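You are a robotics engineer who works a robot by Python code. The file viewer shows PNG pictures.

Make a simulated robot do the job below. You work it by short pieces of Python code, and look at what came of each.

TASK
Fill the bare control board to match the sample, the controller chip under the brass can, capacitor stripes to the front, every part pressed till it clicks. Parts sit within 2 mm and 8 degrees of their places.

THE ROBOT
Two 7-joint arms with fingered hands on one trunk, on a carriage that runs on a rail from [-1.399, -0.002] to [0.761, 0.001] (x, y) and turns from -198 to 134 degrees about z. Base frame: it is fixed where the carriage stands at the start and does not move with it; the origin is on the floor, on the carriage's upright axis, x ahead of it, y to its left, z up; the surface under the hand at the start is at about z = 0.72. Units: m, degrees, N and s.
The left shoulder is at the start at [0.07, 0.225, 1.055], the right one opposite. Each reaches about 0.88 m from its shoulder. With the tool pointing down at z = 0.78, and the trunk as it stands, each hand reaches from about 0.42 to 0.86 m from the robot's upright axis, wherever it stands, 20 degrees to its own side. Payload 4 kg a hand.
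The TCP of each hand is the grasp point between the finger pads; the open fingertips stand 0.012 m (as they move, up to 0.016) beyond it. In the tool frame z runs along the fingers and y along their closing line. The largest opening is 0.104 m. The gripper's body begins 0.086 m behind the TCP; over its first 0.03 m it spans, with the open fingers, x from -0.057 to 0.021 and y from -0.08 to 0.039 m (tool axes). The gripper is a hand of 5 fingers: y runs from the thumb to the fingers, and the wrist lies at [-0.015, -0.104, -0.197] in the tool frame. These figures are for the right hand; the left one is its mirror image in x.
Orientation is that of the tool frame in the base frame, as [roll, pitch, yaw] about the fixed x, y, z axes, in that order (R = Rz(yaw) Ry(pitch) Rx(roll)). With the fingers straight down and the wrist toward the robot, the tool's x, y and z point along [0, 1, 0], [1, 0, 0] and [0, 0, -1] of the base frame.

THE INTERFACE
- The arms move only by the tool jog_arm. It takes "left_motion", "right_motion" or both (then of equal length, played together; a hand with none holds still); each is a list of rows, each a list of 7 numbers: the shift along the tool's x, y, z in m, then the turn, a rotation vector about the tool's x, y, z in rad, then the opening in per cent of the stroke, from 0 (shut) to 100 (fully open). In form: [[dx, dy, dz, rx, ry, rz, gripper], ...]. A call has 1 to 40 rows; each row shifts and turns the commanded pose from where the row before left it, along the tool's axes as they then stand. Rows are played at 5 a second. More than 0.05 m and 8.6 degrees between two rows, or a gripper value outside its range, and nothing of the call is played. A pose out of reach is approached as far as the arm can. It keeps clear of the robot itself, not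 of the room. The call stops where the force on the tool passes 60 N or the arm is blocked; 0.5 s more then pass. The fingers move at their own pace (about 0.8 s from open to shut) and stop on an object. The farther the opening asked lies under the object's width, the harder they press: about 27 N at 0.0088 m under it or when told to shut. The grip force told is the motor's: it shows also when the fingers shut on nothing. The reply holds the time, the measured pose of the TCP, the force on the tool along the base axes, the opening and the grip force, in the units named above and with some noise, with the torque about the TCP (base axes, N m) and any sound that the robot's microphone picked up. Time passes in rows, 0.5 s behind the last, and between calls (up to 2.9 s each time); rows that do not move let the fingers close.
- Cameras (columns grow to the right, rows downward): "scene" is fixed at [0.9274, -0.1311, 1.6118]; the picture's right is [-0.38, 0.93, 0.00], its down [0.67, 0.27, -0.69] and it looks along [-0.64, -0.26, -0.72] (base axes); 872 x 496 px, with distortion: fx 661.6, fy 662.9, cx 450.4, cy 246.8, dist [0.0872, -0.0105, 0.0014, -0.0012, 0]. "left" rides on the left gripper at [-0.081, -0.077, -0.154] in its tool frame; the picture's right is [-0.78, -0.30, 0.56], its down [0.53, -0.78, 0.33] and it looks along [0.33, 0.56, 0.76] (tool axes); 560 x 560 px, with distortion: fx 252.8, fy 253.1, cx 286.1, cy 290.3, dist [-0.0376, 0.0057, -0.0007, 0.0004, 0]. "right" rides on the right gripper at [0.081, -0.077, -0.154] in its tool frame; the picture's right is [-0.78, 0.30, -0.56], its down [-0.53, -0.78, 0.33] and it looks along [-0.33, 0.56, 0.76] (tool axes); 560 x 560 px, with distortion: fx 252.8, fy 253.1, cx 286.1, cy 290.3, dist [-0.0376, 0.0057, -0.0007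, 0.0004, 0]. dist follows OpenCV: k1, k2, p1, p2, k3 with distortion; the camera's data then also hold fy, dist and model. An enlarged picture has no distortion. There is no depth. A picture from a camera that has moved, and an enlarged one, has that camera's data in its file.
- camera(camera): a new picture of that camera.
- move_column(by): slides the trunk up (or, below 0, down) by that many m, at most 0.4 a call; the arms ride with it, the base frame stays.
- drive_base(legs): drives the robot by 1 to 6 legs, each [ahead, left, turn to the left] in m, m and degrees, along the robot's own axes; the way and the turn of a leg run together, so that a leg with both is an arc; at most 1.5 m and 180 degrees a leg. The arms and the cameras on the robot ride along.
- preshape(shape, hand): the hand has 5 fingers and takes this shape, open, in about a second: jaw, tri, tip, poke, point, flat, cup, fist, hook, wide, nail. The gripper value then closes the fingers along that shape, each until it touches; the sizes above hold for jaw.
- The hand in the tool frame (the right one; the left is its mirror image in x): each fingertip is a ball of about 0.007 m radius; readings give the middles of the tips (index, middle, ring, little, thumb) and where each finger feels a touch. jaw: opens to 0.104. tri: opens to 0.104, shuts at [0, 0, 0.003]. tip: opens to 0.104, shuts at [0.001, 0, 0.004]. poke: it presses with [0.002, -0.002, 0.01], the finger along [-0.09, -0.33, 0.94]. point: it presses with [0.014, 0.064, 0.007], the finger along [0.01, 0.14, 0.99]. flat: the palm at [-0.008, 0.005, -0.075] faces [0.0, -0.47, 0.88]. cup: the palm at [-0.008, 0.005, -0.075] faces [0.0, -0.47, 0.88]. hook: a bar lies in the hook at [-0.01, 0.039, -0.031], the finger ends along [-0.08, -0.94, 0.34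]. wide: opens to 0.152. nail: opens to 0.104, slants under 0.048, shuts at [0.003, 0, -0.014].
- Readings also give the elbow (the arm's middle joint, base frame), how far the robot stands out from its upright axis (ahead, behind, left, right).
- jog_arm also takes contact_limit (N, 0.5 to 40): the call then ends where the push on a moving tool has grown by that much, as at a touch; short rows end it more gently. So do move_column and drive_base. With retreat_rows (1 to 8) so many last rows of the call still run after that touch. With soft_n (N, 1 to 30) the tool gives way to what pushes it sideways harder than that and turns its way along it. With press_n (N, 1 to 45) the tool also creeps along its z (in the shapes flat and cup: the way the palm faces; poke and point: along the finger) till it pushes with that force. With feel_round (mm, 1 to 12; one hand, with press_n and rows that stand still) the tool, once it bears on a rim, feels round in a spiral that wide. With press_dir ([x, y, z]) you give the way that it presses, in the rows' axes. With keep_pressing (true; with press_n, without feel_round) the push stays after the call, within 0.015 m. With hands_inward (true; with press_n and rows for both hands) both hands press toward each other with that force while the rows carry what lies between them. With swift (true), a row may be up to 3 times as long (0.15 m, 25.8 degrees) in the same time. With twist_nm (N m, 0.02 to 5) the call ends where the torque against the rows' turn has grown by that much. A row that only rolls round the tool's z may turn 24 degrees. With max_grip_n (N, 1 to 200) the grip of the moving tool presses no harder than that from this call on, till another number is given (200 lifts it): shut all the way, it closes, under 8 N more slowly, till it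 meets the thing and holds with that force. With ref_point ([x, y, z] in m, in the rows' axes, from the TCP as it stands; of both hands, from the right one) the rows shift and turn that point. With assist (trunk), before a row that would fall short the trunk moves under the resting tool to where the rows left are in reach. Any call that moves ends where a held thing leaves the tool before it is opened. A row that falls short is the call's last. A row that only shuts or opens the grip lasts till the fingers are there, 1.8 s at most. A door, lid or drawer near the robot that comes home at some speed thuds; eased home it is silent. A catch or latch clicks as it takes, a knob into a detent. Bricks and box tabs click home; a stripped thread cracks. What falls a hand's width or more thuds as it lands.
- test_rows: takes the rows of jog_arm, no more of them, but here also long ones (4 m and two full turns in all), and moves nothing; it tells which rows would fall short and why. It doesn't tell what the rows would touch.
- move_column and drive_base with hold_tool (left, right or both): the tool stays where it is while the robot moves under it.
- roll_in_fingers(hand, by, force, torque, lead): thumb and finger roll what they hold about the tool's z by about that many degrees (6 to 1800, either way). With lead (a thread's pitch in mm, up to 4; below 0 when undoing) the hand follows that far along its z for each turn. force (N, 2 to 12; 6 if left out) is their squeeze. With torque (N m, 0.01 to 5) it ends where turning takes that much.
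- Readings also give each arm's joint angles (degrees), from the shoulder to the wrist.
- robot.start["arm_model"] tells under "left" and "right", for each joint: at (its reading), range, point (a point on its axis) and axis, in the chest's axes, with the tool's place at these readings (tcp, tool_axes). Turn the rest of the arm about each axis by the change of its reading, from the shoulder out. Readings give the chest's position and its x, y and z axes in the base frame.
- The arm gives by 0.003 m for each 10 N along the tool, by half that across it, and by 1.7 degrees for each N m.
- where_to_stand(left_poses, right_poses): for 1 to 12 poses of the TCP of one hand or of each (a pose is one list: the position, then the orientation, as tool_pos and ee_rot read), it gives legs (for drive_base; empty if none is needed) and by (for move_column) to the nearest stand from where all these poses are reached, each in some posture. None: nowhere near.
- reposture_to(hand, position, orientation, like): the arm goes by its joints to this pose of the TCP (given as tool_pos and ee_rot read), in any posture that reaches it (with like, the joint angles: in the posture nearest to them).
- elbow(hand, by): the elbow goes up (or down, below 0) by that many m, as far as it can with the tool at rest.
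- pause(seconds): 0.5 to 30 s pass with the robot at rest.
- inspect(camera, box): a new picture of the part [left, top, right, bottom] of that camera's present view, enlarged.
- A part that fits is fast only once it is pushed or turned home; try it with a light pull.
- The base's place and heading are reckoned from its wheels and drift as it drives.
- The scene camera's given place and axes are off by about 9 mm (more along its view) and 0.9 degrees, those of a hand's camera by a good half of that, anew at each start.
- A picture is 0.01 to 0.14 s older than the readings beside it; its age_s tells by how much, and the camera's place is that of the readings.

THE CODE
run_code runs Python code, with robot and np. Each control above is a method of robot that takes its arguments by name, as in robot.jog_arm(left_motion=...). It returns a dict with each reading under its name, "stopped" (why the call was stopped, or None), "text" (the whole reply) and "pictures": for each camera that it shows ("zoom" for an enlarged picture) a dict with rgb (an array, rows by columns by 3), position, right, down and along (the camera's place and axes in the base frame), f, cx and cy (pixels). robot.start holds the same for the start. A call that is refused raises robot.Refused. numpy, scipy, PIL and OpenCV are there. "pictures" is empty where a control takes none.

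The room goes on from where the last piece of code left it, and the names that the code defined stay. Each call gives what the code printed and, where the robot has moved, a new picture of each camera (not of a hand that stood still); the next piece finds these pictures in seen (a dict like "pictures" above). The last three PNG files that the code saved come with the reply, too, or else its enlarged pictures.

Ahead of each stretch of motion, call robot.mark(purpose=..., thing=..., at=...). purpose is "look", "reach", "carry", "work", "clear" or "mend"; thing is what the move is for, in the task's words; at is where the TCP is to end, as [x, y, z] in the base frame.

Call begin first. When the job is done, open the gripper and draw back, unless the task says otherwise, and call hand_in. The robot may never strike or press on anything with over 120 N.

Request:
begin()

```text
The code runs in /workdir/runs/start0.
t: 0.0
left_tool_pos: [0.6215, -0.0508, 1.1406]
left_ee_rot: [-180.0, 0.1, 90.0]
left_ft_force: [0.9, 0.1, 0.4]
left_ft_torque: [0.01, -0.01, 0.02]
left_gripper_width: 0.1036
left_grasp_force: 0.1
left_shape: jaw
left_fingertips: [[-0.0067, 0.0576, 0.0022], [0.0111, 0.0594, 0.0039], [0.0281, 0.0597, -0.0001], [0.043, 0.0568, -0.0192], [0.0002, -0.0592, 0.0019]]
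left_joint angles: [94.4, -13.5, -30.2, 60.0, 20.4, -115.1, 36.7]
left_elbow: [0.3963, 0.1384, 1.0981]
right_tool_pos: [0.1934, -0.5964, 1.042]
right_ee_rot: [180.0, 0.2, 89.9]
right_ft_force: [-0.4, -0.1, -0.5]
right_ft_torque: [0.0, -0.01, 0.0]
right_gripper_width: 0.104
right_grasp_force: 0.1
right_shape: jaw
right_fingertips: [[0.0061, 0.0583, 0.0026], [-0.0112, 0.0592, 0.0033], [-0.0278, 0.0589, 0.0006], [-0.043, 0.0569, -0.0185], [-0.0001, -0.0591, 0.0015]]
right_joint angles: [100.6, 128.4, -57.5, 106.3, 108.5, -96.0, -16.6]
right_elbow: [-0.1282, -0.5001, 1.0275]
trunk travel left (down, up): [-0.55, 0.39]
robot x, y, heading: [-0.0002, 0.0004, 0.3]
stands out: [0.981, 1.619, 0.291, 0.658]
chest position: [-0.0004, -0.0, 1.0558]
chest axes: [[1.0, 0.0, 0.0], [0.0, 1.0, 0.0], [0.0, 0.0, 1.0]]
at 0 s; pictures: scene, right, left
```

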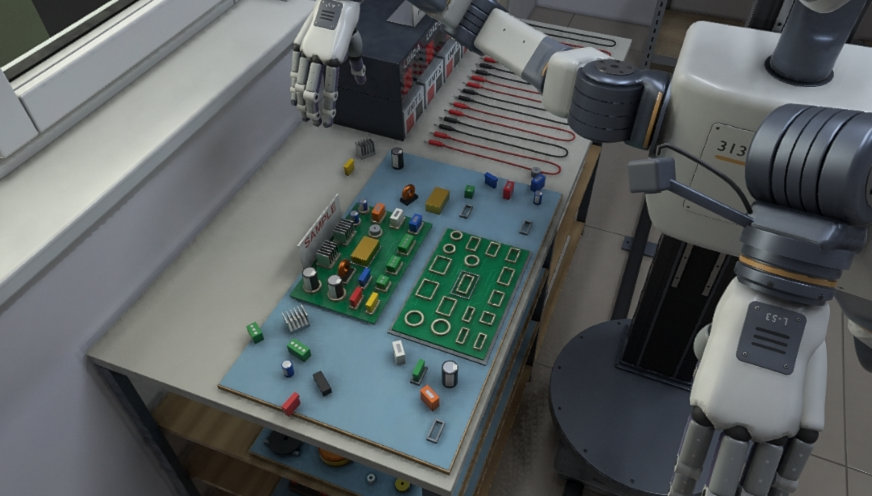

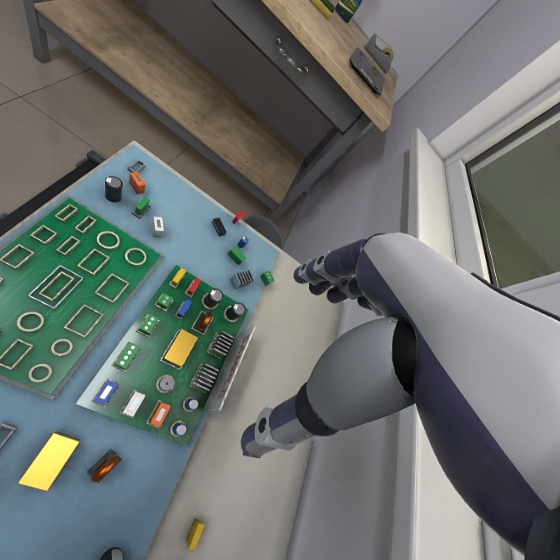

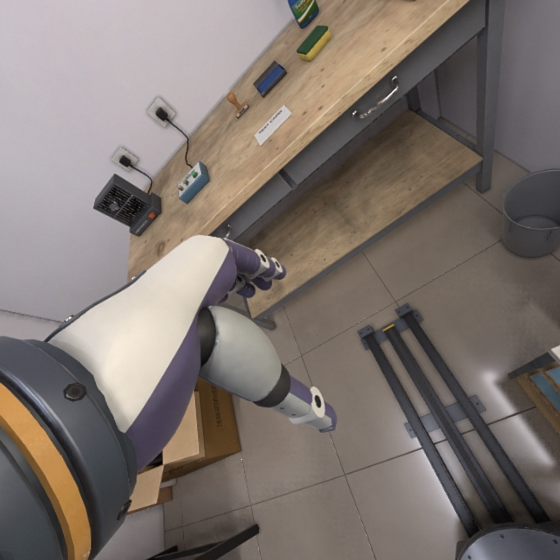

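```python
import numpy as np, cv2, json
from PIL import Image
print(robot.start.keys())
for k,v in robot.start.items():
    if k not in ('pictures','text'):
        print(k, v)
for k,p in robot.start['pictures'].items():
    print(k,{kk:vv for kk,vv in p.items() if kk!='rgb'}, p['rgb'].shape)
r=robot.inspect(camera='scene', box=[280,185,445,335])
print(r['text'])
z=r['pictures']['zoom']
print({kk:vv for kk,vv in z.items() if kk!='rgb'}, z['rgb'].shape)
Image.fromarray(z['rgb']).save('a.png')
r=robot.inspect(camera='scene', box=[380,220,540,370])
Image.fromarray(r['pictures']['zoom']['rgb']).save('b.png')
r=robot.inspect(camera='right', box=[70,255,260,445])
Image.fromarray(r['pictures']['zoom']['rgb']).save('c.png')
```

```text
dict_keys(['stopped', 'text', 't', 'left_tool_pos', 'left_ee_rot', 'left_ft_force', 'left_ft_torque', 'left_gripper_width', 'left_grasp_force', 'left_shape', 'left_fingertips', 'left_joint angles', 'left_elbow', 'right_tool_pos', 'right_ee_rot', 'right_ft_force', 'right_ft_torque', 'right_gripper_width', 'right_grasp_force', 'right_shape', 'right_fingertips', 'right_joint angles', 'right_elbow', 'trunk travel left (down, up)', 'robot x, y, heading', 'stands out', 'chest position', 'chest axes', 'pictures', 'arm_model'])
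stopped None
t 0.0
left_tool_pos [0.6215, -0.0508, 1.1406]
left_ee_rot [-180.0, 0.1, 90.0]
left_ft_force [0.9, 0.1, 0.4]
left_ft_torque [0.01, -0.01, 0.02]
left_gripper_width 0.1036
left_grasp_force 0.1
left_shape jaw
left_fingertips [[-0.0067, 0.0576, 0.0022], [0.0111, 0.0594, 0.0039], [0.0281, 0.0597, -0.0001], [0.043, 0.0568, -0.0192], [0.0002, -0.0592, 0.0019]]
left_joint angles [94.4, -13.5, -30.2, 60.0, 20.4, -115.1, 36.7]
left_elbow [0.3963, 0.1384, 1.0981]
right_tool_pos [0.1934, -0.5964, 1.042]
right_ee_rot [180.0, 0.2, 89.9]
right_ft_force [-0.4, -0.1, -0.5]
right_ft_torque [0.0, -0.01, 0.0]
right_gripper_width 0.104
right_grasp_force 0.1
right_shape jaw
right_fingertips [[0.0061, 0.0583, 0.0026], [-0.0112, 0.0592, 0.0033], [-0.0278, 0.0589, 0.0006], [-0.043, 0.0569, -0.0185], [-0.0001, -0.0591, 0.0015]]
right_joint angles [100.6, 128.4, -57.5, 106.3, 108.5, -96.0, -16.6]
right_elbow [-0.1282, -0.5001, 1.0275]
trunk travel left (down, up) [-0.55, 0.39]
robot x, y, heading [-0.0002, 0.0004, 0.3]
stands out [0.981, 1.619, 0.291, 0.658]
chest position [-0.0004, -0.0, 1.0558]
chest axes [[1.0, 0.0, 0.0], [0.0, 1.0, 0.0], [0.0, 0.0, 1.0]]
arm_model {'left': {'at': [94.43, -13.53, -30.22, 60.04, 20.38, -115.14, 36.67], 'range': [[-66.0, 170.0], [-23.0, 147.0], [-147.0, 147.0], [2.0, 144.0], [-164.0, 164.0], [-115.0, 115.0], [-172.0, 172.0]], 'point': [[0.07, 0.155, 0.0], [0.07, 0.225, 0.0], [0.1689, 0.2011, 0.0077], [0.3959, 0.1357, 0.0426], [0.4477, 0.0811, 0.1149], [0.5184, -0.0365, 0.2837], [0.5514, -0.0365, 0.2398]], 'axis': [[0.0, -1.0, 0.0], [-0.0773, 0.0, 0.997], [-0.9693, 0.2339, -0.0752], [-0.1626, -0.8401, -0.5174], [-0.3245, 0.5408, -0.7761], [-0.477, -0.8021, -0.3594], [-0.6016, -0.0002, 0.7988]], 'slides': [False, False, False, False, False, False, False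], 'tcp': [0.6227, -0.0515, 0.0865], 'tool_axes': [[-0.0001, 1.0, 0.0002], [1.0, 0.0001, -0.0003], [-0.0003, 0.0002, -1.0]]}, 'right': {'at': [100.65, 128.39, -57.5, 106.26, 108.53, -95.96, -16.63], 'range': [[-66.0, 170.0], [-23.0, 147.0], [-147.0, 147.0], [2.0, 144.0], [-164.0, 164.0], [-115.0, 115.0], [-172.0, 172.0]], 'point': [[0.07, -0.155, 0.0], [0.07, -0.225, 0.0], [0.0077, -0.305, -0.0117], [-0.1265, -0.502, -0.026], [-0.0636, -0.549, 0.0426], [0.0886, -0.6106, 0.1855], [0.1216, -0.6107, 0.1415]], 'axis': [[0.0, -1.0, 0.0], [0.1848, 0.0, -0.9828], [-0.6104, -0.7838, -0.1148], [-0.5698, 0.3337, 0.751], [0.6992, -0.2834, 0.6564], [-0.2284, -0.9585, -0.1705], [0.6012, -0.0011, -0.7991]], 'slides': [False, False, False, False, False, False, False], 'tcp': [0.1929, -0.5959, -0.0119], 'tool_axes': [[-0.0002, 1.0, -0.0016], [1.0, 0.0002, -0.0007], [-0.0007, -0.0016, -1.0]]}}
scene {'position': array([ 0.9274, -0.1311,  1.6118]), 'right': array([-0.376 ,  0.9266,  0.    ]), 'down': array([ 0.6697,  0.2717, -0.6911]), 'along': array([-0.6404, -0.2598, -0.7227]), 'f': 661.6, 'cx': 450.4, 'cy': 246.8, 'fy': 662.9, 'dist': array([ 0.0872, -0.0105,  0.0014, -0.0012,  0.    ]), 'model': 'radial', 'age_s': 0.129} (496, 872, 3)
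right {'position': array([ 0.1172, -0.5142,  1.1981]), 'right': array([ 0.296 , -0.7766,  0.556 ]), 'down': array([-0.7782, -0.5337, -0.3313]), 'along': array([ 0.554 , -0.3346, -0.7623]), 'f': 252.8, 'cx': 286.1, 'cy': 290.3, 'fy': 253.1, 'dist': array([-0.0376,  0.0057, -0.0007,  0.0004,  0.    ]), 'model': 'radial', 'age_s': 0.125} (560, 560, 3)
left {'position': array([ 0.5449, -0.1327,  1.2957]), 'right': array([-0.2959, -0.7767, -0.5561]), 'down': array([-0.7774,  0.5342, -0.3323]), 'along': array([ 0.5551,  0.334 , -0.7618]), 'f': 252.8, 'cx': 286.1, 'cy': 290.3, 'fy': 253.1, 'dist': array([-0.0376,  0.0057, -0.0007,  0.0004,  0.    ]), 'model': 'radial', 'age_s': 0.098} (560, 560, 3)
3.35 times; it has an f, cx and cy of its own
{'position': array([ 0.9274, -0.1311,  1.6118]), 'right': array([-0.376 ,  0.9266,  0.    ]), 'down': array([ 0.6697,  0.2717, -0.6911]), 'along': array([-0.6404, -0.2598, -0.7227]), 'f': 2213.8, 'cx': 728.1, 'cy': 206.2, 'age_s': 0.129} (500, 872, 3)
at 0 s; pictures: a.png, b.png, c.png
```

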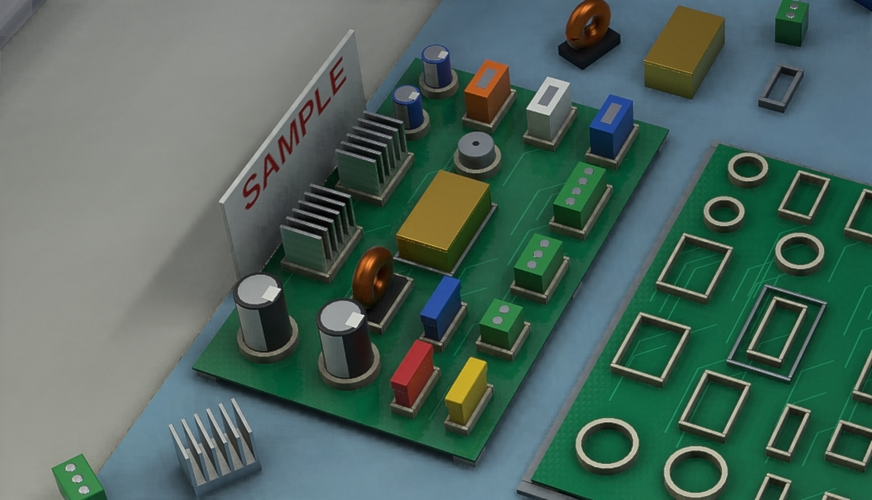

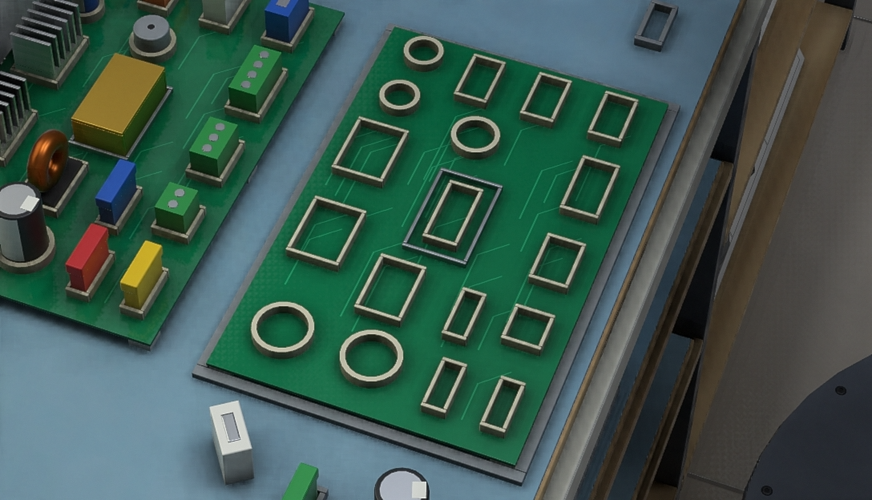

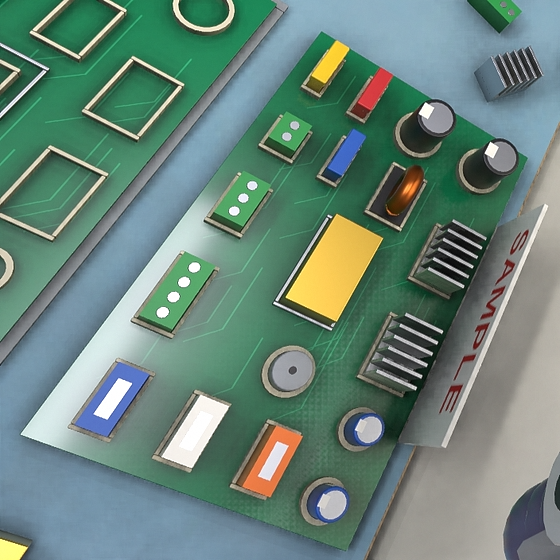

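```python
def zoom(cam, box, name=None):
    r=robot.inspect(camera=cam, box=box)
    z=r['pictures']['zoom']
    if name: Image.fromarray(z['rgb']).save(name)
    return z
Z={}
Z['s_far1']=zoom('scene',[330,130,475,213],'a.png')
Z['s_far2']=zoom('scene',[420,155,565,238],'b.png')
Z['s_near1']=zoom('scene',[225,298,370,381],'c.png')
```

```text
at 0 s; pictures: a.png, b.png, c.png
```

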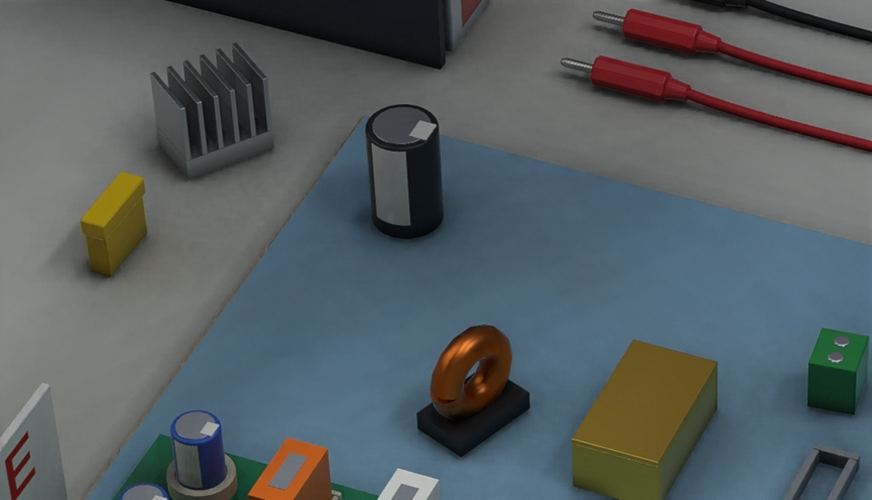

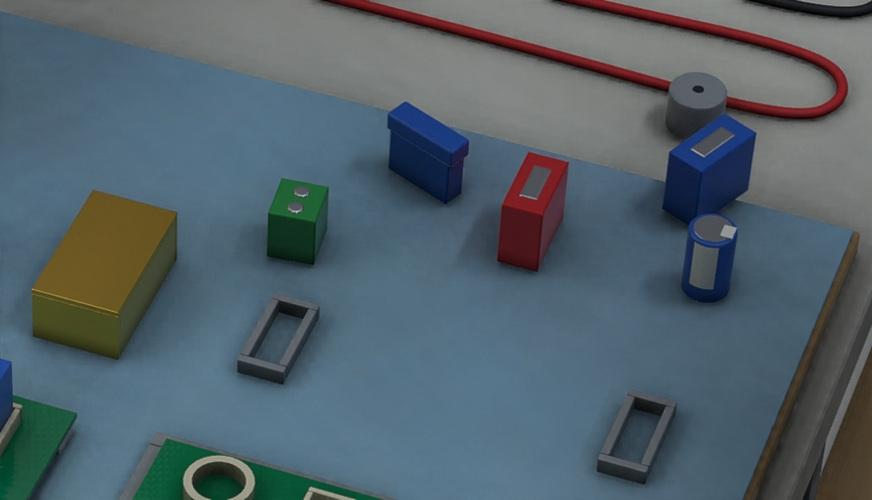

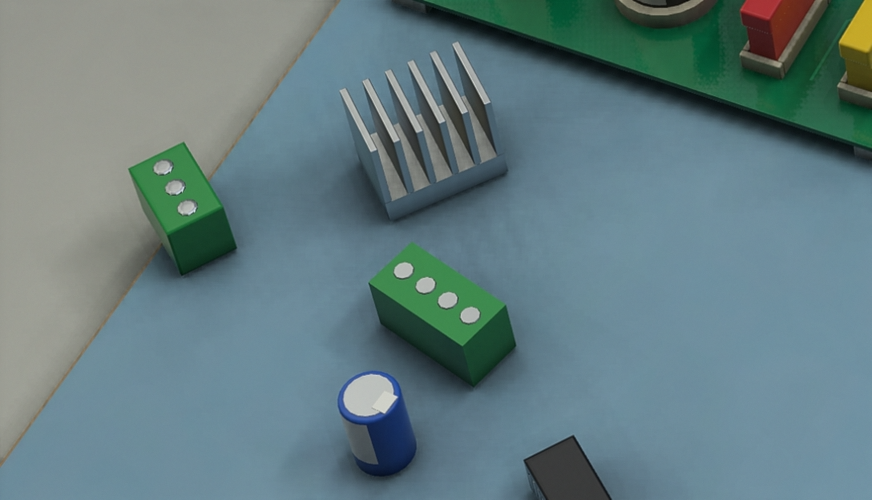

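```python
Z['s_near2']=zoom('scene',[235,345,380,428],'a.png')
Z['s_near3']=zoom('scene',[335,330,510,450],'b.png')
Z['r_near']=zoom('right',[95,145,285,335],'c.png')
```

```text
at 0 s; pictures: a.png, b.png, c.png
```

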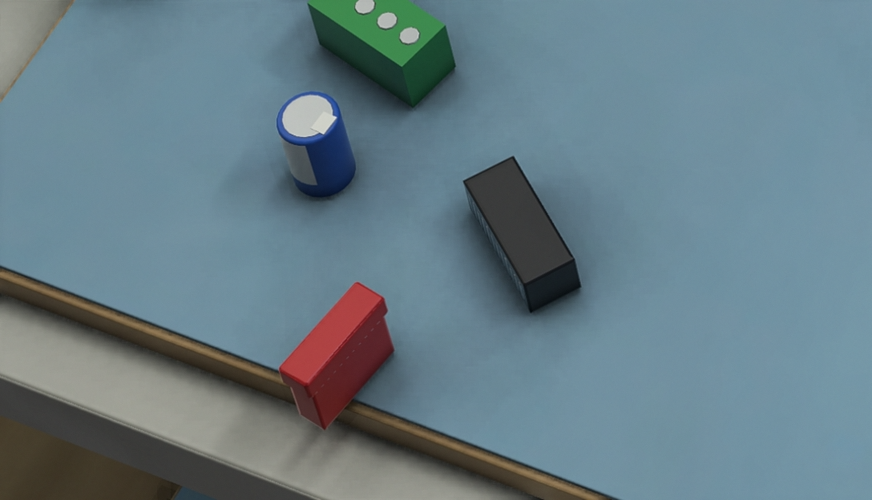

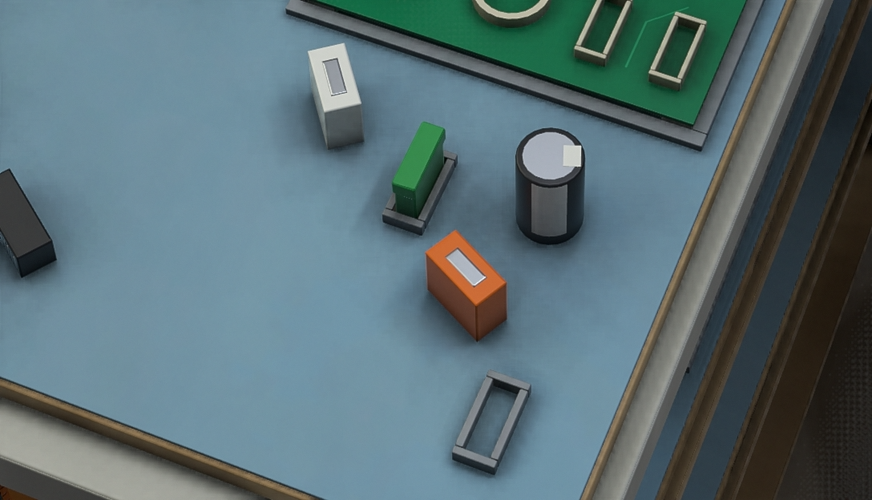

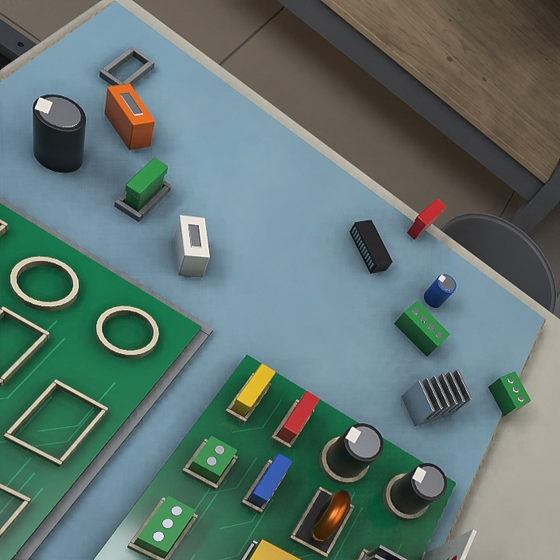

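```python
from scipy.spatial.transform import Rotation as Rot
from scipy.optimize import least_squares
def camR(p): return np.array([p['right'],p['down'],p['along']]).T
def ray(p,uv):
    uv=np.atleast_2d(np.array(uv,float))
    K=np.array([[p['f'],0,p['cx']],[0,p.get('fy',p['f']),p['cy']],[0,0,1]])
    d=np.array(p.get('dist',np.zeros(5)),float)
    n=cv2.undistortPoints(uv.reshape(-1,1,2),K,d).reshape(-1,2)
    v=np.c_[n,np.ones(len(n))]@camR(p).T
    return v/np.linalg.norm(v,axis=1,keepdims=True)
def onz(p,uv,z):
    v=ray(p,uv); o=np.array(p['position'])
    return o+v*((z-o[2])/v[:,2])[:,None]
def proj(p,X):
    X=np.atleast_2d(np.array(X,float)); c=(X-np.array(p['position']))@camR(p)
    x=c[:,0]/c[:,2]; y=c[:,1]/c[:,2]
    d=np.array(p.get('dist',np.zeros(5)),float); r2=x*x+y*y
    k=1+d[0]*r2+d[1]*r2*r2+d[4]*r2**3
    xd=x*k+2*d[2]*x*y+d[3]*(r2+2*x*x); yd=y*k+d[2]*(r2+2*y*y)+2*d[3]*x*y
    return np.c_[p['f']*xd+p['cx'],p.get('fy',p['f'])*yd+p['cy']]
def tri(obs):
    A=np.zeros((3,3));b=np.zeros(3)
    for p,uv in obs:
        v=ray(p,uv)[0];M=np.eye(3)-np.outer(v,v);A+=M;b+=M@np.array(p['position'])
    X=np.linalg.solve(A,b)
    return X,[np.round(proj(p,X)[0]-uv,1) for p,uv in obs]
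S0=robot.start['pictures']['scene'];R0=robot.start['pictures']['right']
np.set_printoptions(precision=4,suppress=True,linewidth=160)
pts={'board_c1':(451,229),'board_c2':(531,250),'board_c3':(487,360),'board_c4':(393,330),'sample1':(350,203),'sample2':(432,223),'sample3':(375,322),'sample4':(290,295),
'mat1':(219,386),'mat2':(449,472),'mat3':(562,193),'mat4':(390,150),'table1':(87,355),'table2':(452,496),'table3':(630,40),
'hs_far':(365,155),'yellow':(349,172),'cap_far':(397,166),'toroid':(408,200),'can':(437,204),'t2':(469,195),'bluefilm':(490,184),'redrelay':(508,195),'buzzer':(536,175),'bluerelay':(538,187),'scap_far':(537,203),
'hs_near':(297,326),'t3':(256,339),'t4':(299,355),'scap_near':(288,373),'chip':(323,387),'redfilm':(292,409),'white':(400,359),'green':(418,377),'cap_near':(450,381),'orange':(431,403),'box1':(404,141),'box2':(340,124)}
for k,uv in pts.items(): print(k,onz(S0,uv,0.72)[0])
print(tri([(S0,(393,330)),(R0,(161,257))]))
print(tri([(S0,(432,223)),(R0,(77,403))]))
print(tri([(S0,(449,472)),(R0,(134,143))]))
```

```text
board_c1 [ 0.0931 -0.4683  0.72  ]
board_c2 [ 0.0885 -0.3101  0.72  ]
board_c3 [ 0.3467 -0.3035  0.72  ]
board_c4 [ 0.3498 -0.4683  0.72  ]
sample1 [ 0.1007 -0.6815  0.72  ]
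sample2 [ 0.0917 -0.5085  0.72  ]
sample3 [ 0.3462 -0.5034  0.72  ]
sample4 [ 0.3485 -0.666   0.72  ]
mat1 [ 0.5435 -0.6697  0.72  ]
mat2 [ 0.5401 -0.2902  0.72  ]
mat3 [-0.0864 -0.2994  0.72  ]
mat4 [-0.0816 -0.6813  0.72  ]
table1 [ 0.57   -0.8937  0.72  ]
table2 [ 0.5695 -0.2738  0.72  ]
table3 [-0.7309 -0.2973  0.72  ]
hs_far [-0.0458 -0.7233  0.72  ]
yellow [ 0.0171 -0.7283  0.72  ]
cap_far [-0.0385 -0.6443  0.72  ]
toroid [ 0.0493 -0.5788  0.72  ]
can [ 0.0383 -0.5205  0.72  ]
t2 [-0.0105 -0.4711  0.72  ]
bluefilm [-0.0581 -0.4433  0.72  ]
redrelay [-0.04   -0.3983  0.72  ]
buzzer [-0.1205 -0.3644  0.72  ]
bluerelay [-0.086  -0.3495  0.72  ]
scap_far [-0.0391 -0.3373  0.72  ]
hs_near [ 0.4016 -0.6198  0.72  ]
t3 [ 0.4487 -0.6675  0.72  ]
t4 [ 0.4501 -0.5865  0.72  ]
scap_near [ 0.4854 -0.5847  0.72  ]
chip [ 0.4873 -0.5214  0.72  ]
redfilm [ 0.5371 -0.5454  0.72  ]
white [ 0.3972 -0.4332  0.72  ]
green [ 0.4168 -0.3929  0.72  ]
cap_near [ 0.4047 -0.3438  0.72  ]
orange [ 0.451 -0.356  0.72 ]
box1 [-0.1218 -0.6666  0.72  ]
box2 [-0.1235 -0.8257  0.72  ]
(array([ 0.3568, -0.4597,  0.7328]), [array([2.5, 0.1]), array([2.3, 0.4])])
(array([ 0.1023, -0.4942,  0.7363]), [array([ 4.6, -0.6]), array([ 7.9, -0.8])])
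(array([ 0.5446, -0.2831,  0.7356]), [array([ 3.6, -0.4]), array([2.7, 1. ])])
at 0 s; pictures: none, as the robot has not moved
```

```python
import time,pickle
t0=time.time()
for i in range(4):
    r=robot.camera(camera='right'); p=r['pictures']['right']; print(p['position'],p['along'],p['right'],list(r.keys()))
print(r['text'])
for box in ([100,300,193,393],[0,400,93,493],[300,100,393,193]):
    z=zoom('right',box); print({k:v for k,v in z.items() if k!='rgb'})
z=zoom('scene',[300,200,445,282]); print({k:v for k,v in z.items() if k!='rgb'},z['rgb'].shape)
print(time.time()-t0)
import os; print(os.cpu_count())
```

```text
[ 0.1172 -0.5142  1.1981] [ 0.554  -0.3346 -0.7623] [ 0.296  -0.7766  0.556 ] ['stopped', 'text', 'taken', 'pictures']
[ 0.1172 -0.5142  1.1981] [ 0.554  -0.3346 -0.7623] [ 0.296  -0.7766  0.556 ] ['stopped', 'text', 'taken', 'pictures']
[ 0.1172 -0.5142  1.1981] [ 0.554  -0.3346 -0.7623] [ 0.296  -0.7766  0.556 ] ['stopped', 'text', 'taken', 'pictures']
[ 0.1172 -0.5142  1.1981] [ 0.554  -0.3346 -0.7623] [ 0.296  -0.7766  0.556 ] ['stopped', 'text', 'taken', 'pictures']
taken
{'position': array([ 0.1172, -0.5142,  1.1981]), 'right': array([ 0.296 , -0.7766,  0.556 ]), 'down': array([-0.7782, -0.5337, -0.3313]), 'along': array([ 0.554 , -0.3346, -0.7623]), 'f': 1452.2, 'cx': 1097.6, 'cy': -51.2, 'age_s': 0.125}
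{'position': array([ 0.1172, -0.5142,  1.1981]), 'right': array([ 0.296 , -0.7766,  0.556 ]), 'down': array([-0.7782, -0.5337, -0.3313]), 'along': array([ 0.554 , -0.3346, -0.7623]), 'f': 1351.0, 'cx': 1622.1, 'cy': -596.3, 'age_s': 0.125}
{'position': array([ 0.1172, -0.5142,  1.1981]), 'right': array([ 0.296 , -0.7766,  0.556 ]), 'down': array([-0.7782, -0.5337, -0.3313]), 'along': array([ 0.554 , -0.3346, -0.7623]), 'f': 1458.8, 'cx': -76.2, 'cy': 1123.5, 'age_s': 0.125}
{'position': array([ 0.9274, -0.1311,  1.6118]), 'right': array([-0.376 ,  0.9266,  0.    ]), 'down': array([ 0.6697,  0.2717, -0.6911]), 'along': array([-0.6404, -0.2598, -0.7227]), 'f': 3999.7, 'cx': 904.4, 'cy': 285.1, 'age_s': 0.129} (500, 872, 3)
8.152997016906738
2
at 0 s; pictures: 016_zoom.png, 017_zoom.png, 018_zoom.png
```

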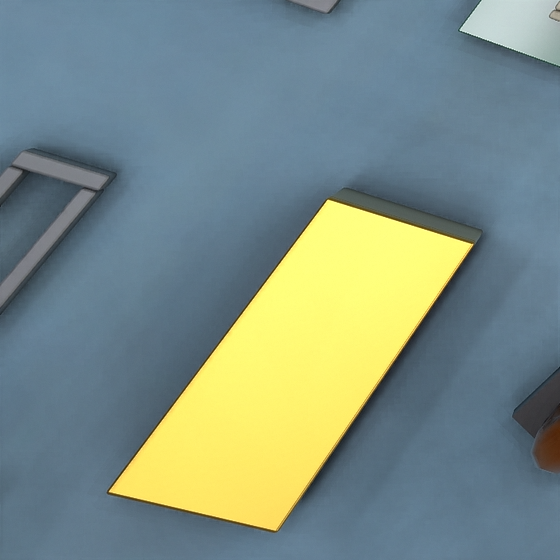

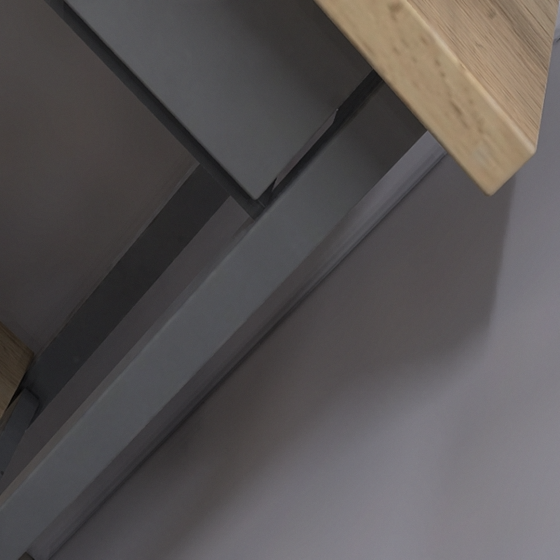

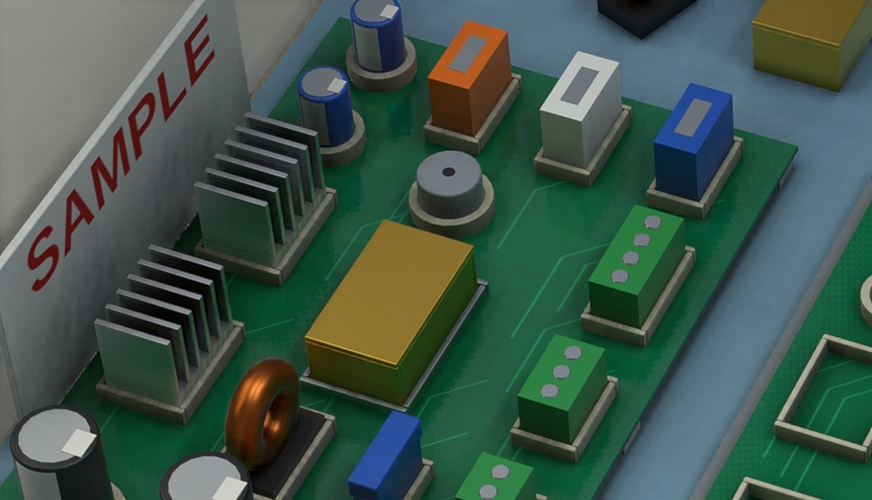

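```python
F0={'scene':661.6,'right':252.8,'left':252.8}
def mosaic(cam, box, zf=5.0, base=None):
    """pinhole mosaic of box (in raw pixels)"""
    W,H=(872,496) if cam=='scene' else (560,560)
    tw,th=W/zf,H/zf
    l,t,r_,b=box
    nx=max(1,int(np.ceil((r_-l-tw)/(tw*0.88)))+1); ny=max(1,int(np.ceil((b-t-th)/(th*0.88)))+1)
    xs=np.linspace(l,r_-tw,nx) if nx>1 else [ (l+r_-tw)/2 ]
    ys=np.linspace(t,b-th,ny) if ny>1 else [ (t+b-th)/2 ]
    tiles=[]
    for y in ys:
        for x in xs:
            x=min(max(x,0),W-tw);y=min(max(y,0),H-th)
            tiles.append(zoom(cam,[int(round(x)),int(round(y)),int(round(x+tw)),int(round(y+th))]))
    f=F0[cam]*zf
    ext=np.array([[ -z['cx']/z['f'],-z['cy']/z['f'],(z['rgb'].shape[1]-1-z['cx'])/z['f'],(z['rgb'].shape[0]-1-z['cy'])/z['f']] for z in tiles])
    x0,y0=ext[:,0].min(),ext[:,1].min();x1,y1=ext[:,2].max(),ext[:,3].max()
    w,h=int((x1-x0)*f)+1,int((y1-y0)*f)+1
    cx,cy=-x0*f,-y0*f
    acc=np.zeros((h,w,3),np.float32);ws=np.zeros((h,w),np.float32)
    for z in tiles:
        s=f/z['f'];M=np.array([[s,0,cx-s*z['cx']],[0,s,cy-s*z['cy']]])
        hh,ww=z['rgb'].shape[:2]
        wy=np.minimum(np.arange(hh)+1,hh-np.arange(hh));wx=np.minimum(np.arange(ww)+1,ww-np.arange(ww))
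        wt=np.minimum(np.minimum.outer(wy,wx),30).astype(np.float32)
        im=cv2.warpAffine(z['rgb'].astype(np.float32),M,(w,h),flags=cv2.INTER_CUBIC,borderMode=cv2.BORDER_REPLICATE)
        wt=cv2.warpAffine(wt,M,(w,h),flags=cv2.INTER_LINEAR)
        acc+=im*wt[...,None];ws+=wt
    img=np.clip(acc/np.maximum(ws,1e-6)[...,None],0,255).astype(np.uint8)
    z=tiles[0]
    return dict(rgb=img,position=z['position'],right=z['right'],down=z['down'],along=z['along'],f=f,cx=cx,cy=cy,cam=cam)
def save(img,name): Image.fromarray(img).save(name)
t0=time.time()
MS0=mosaic('scene',[215,128,570,460],6.0)
print(MS0['rgb'].shape,time.time()-t0)
MR0=mosaic('right',[0,140,290,560],5.0)
print(MR0['rgb'].shape,time.time()-t0)
pickle.dump((MS0,MR0),open('m0.pkl','wb'))
save(MS0['rgb'],'a.png');save(MR0['rgb'],'b.png')
```

```text
(1977, 2116, 3) 28.15663170814514
(2241, 1560, 3) 50.14462208747864
at 0 s; pictures: none, as the robot has not moved
```

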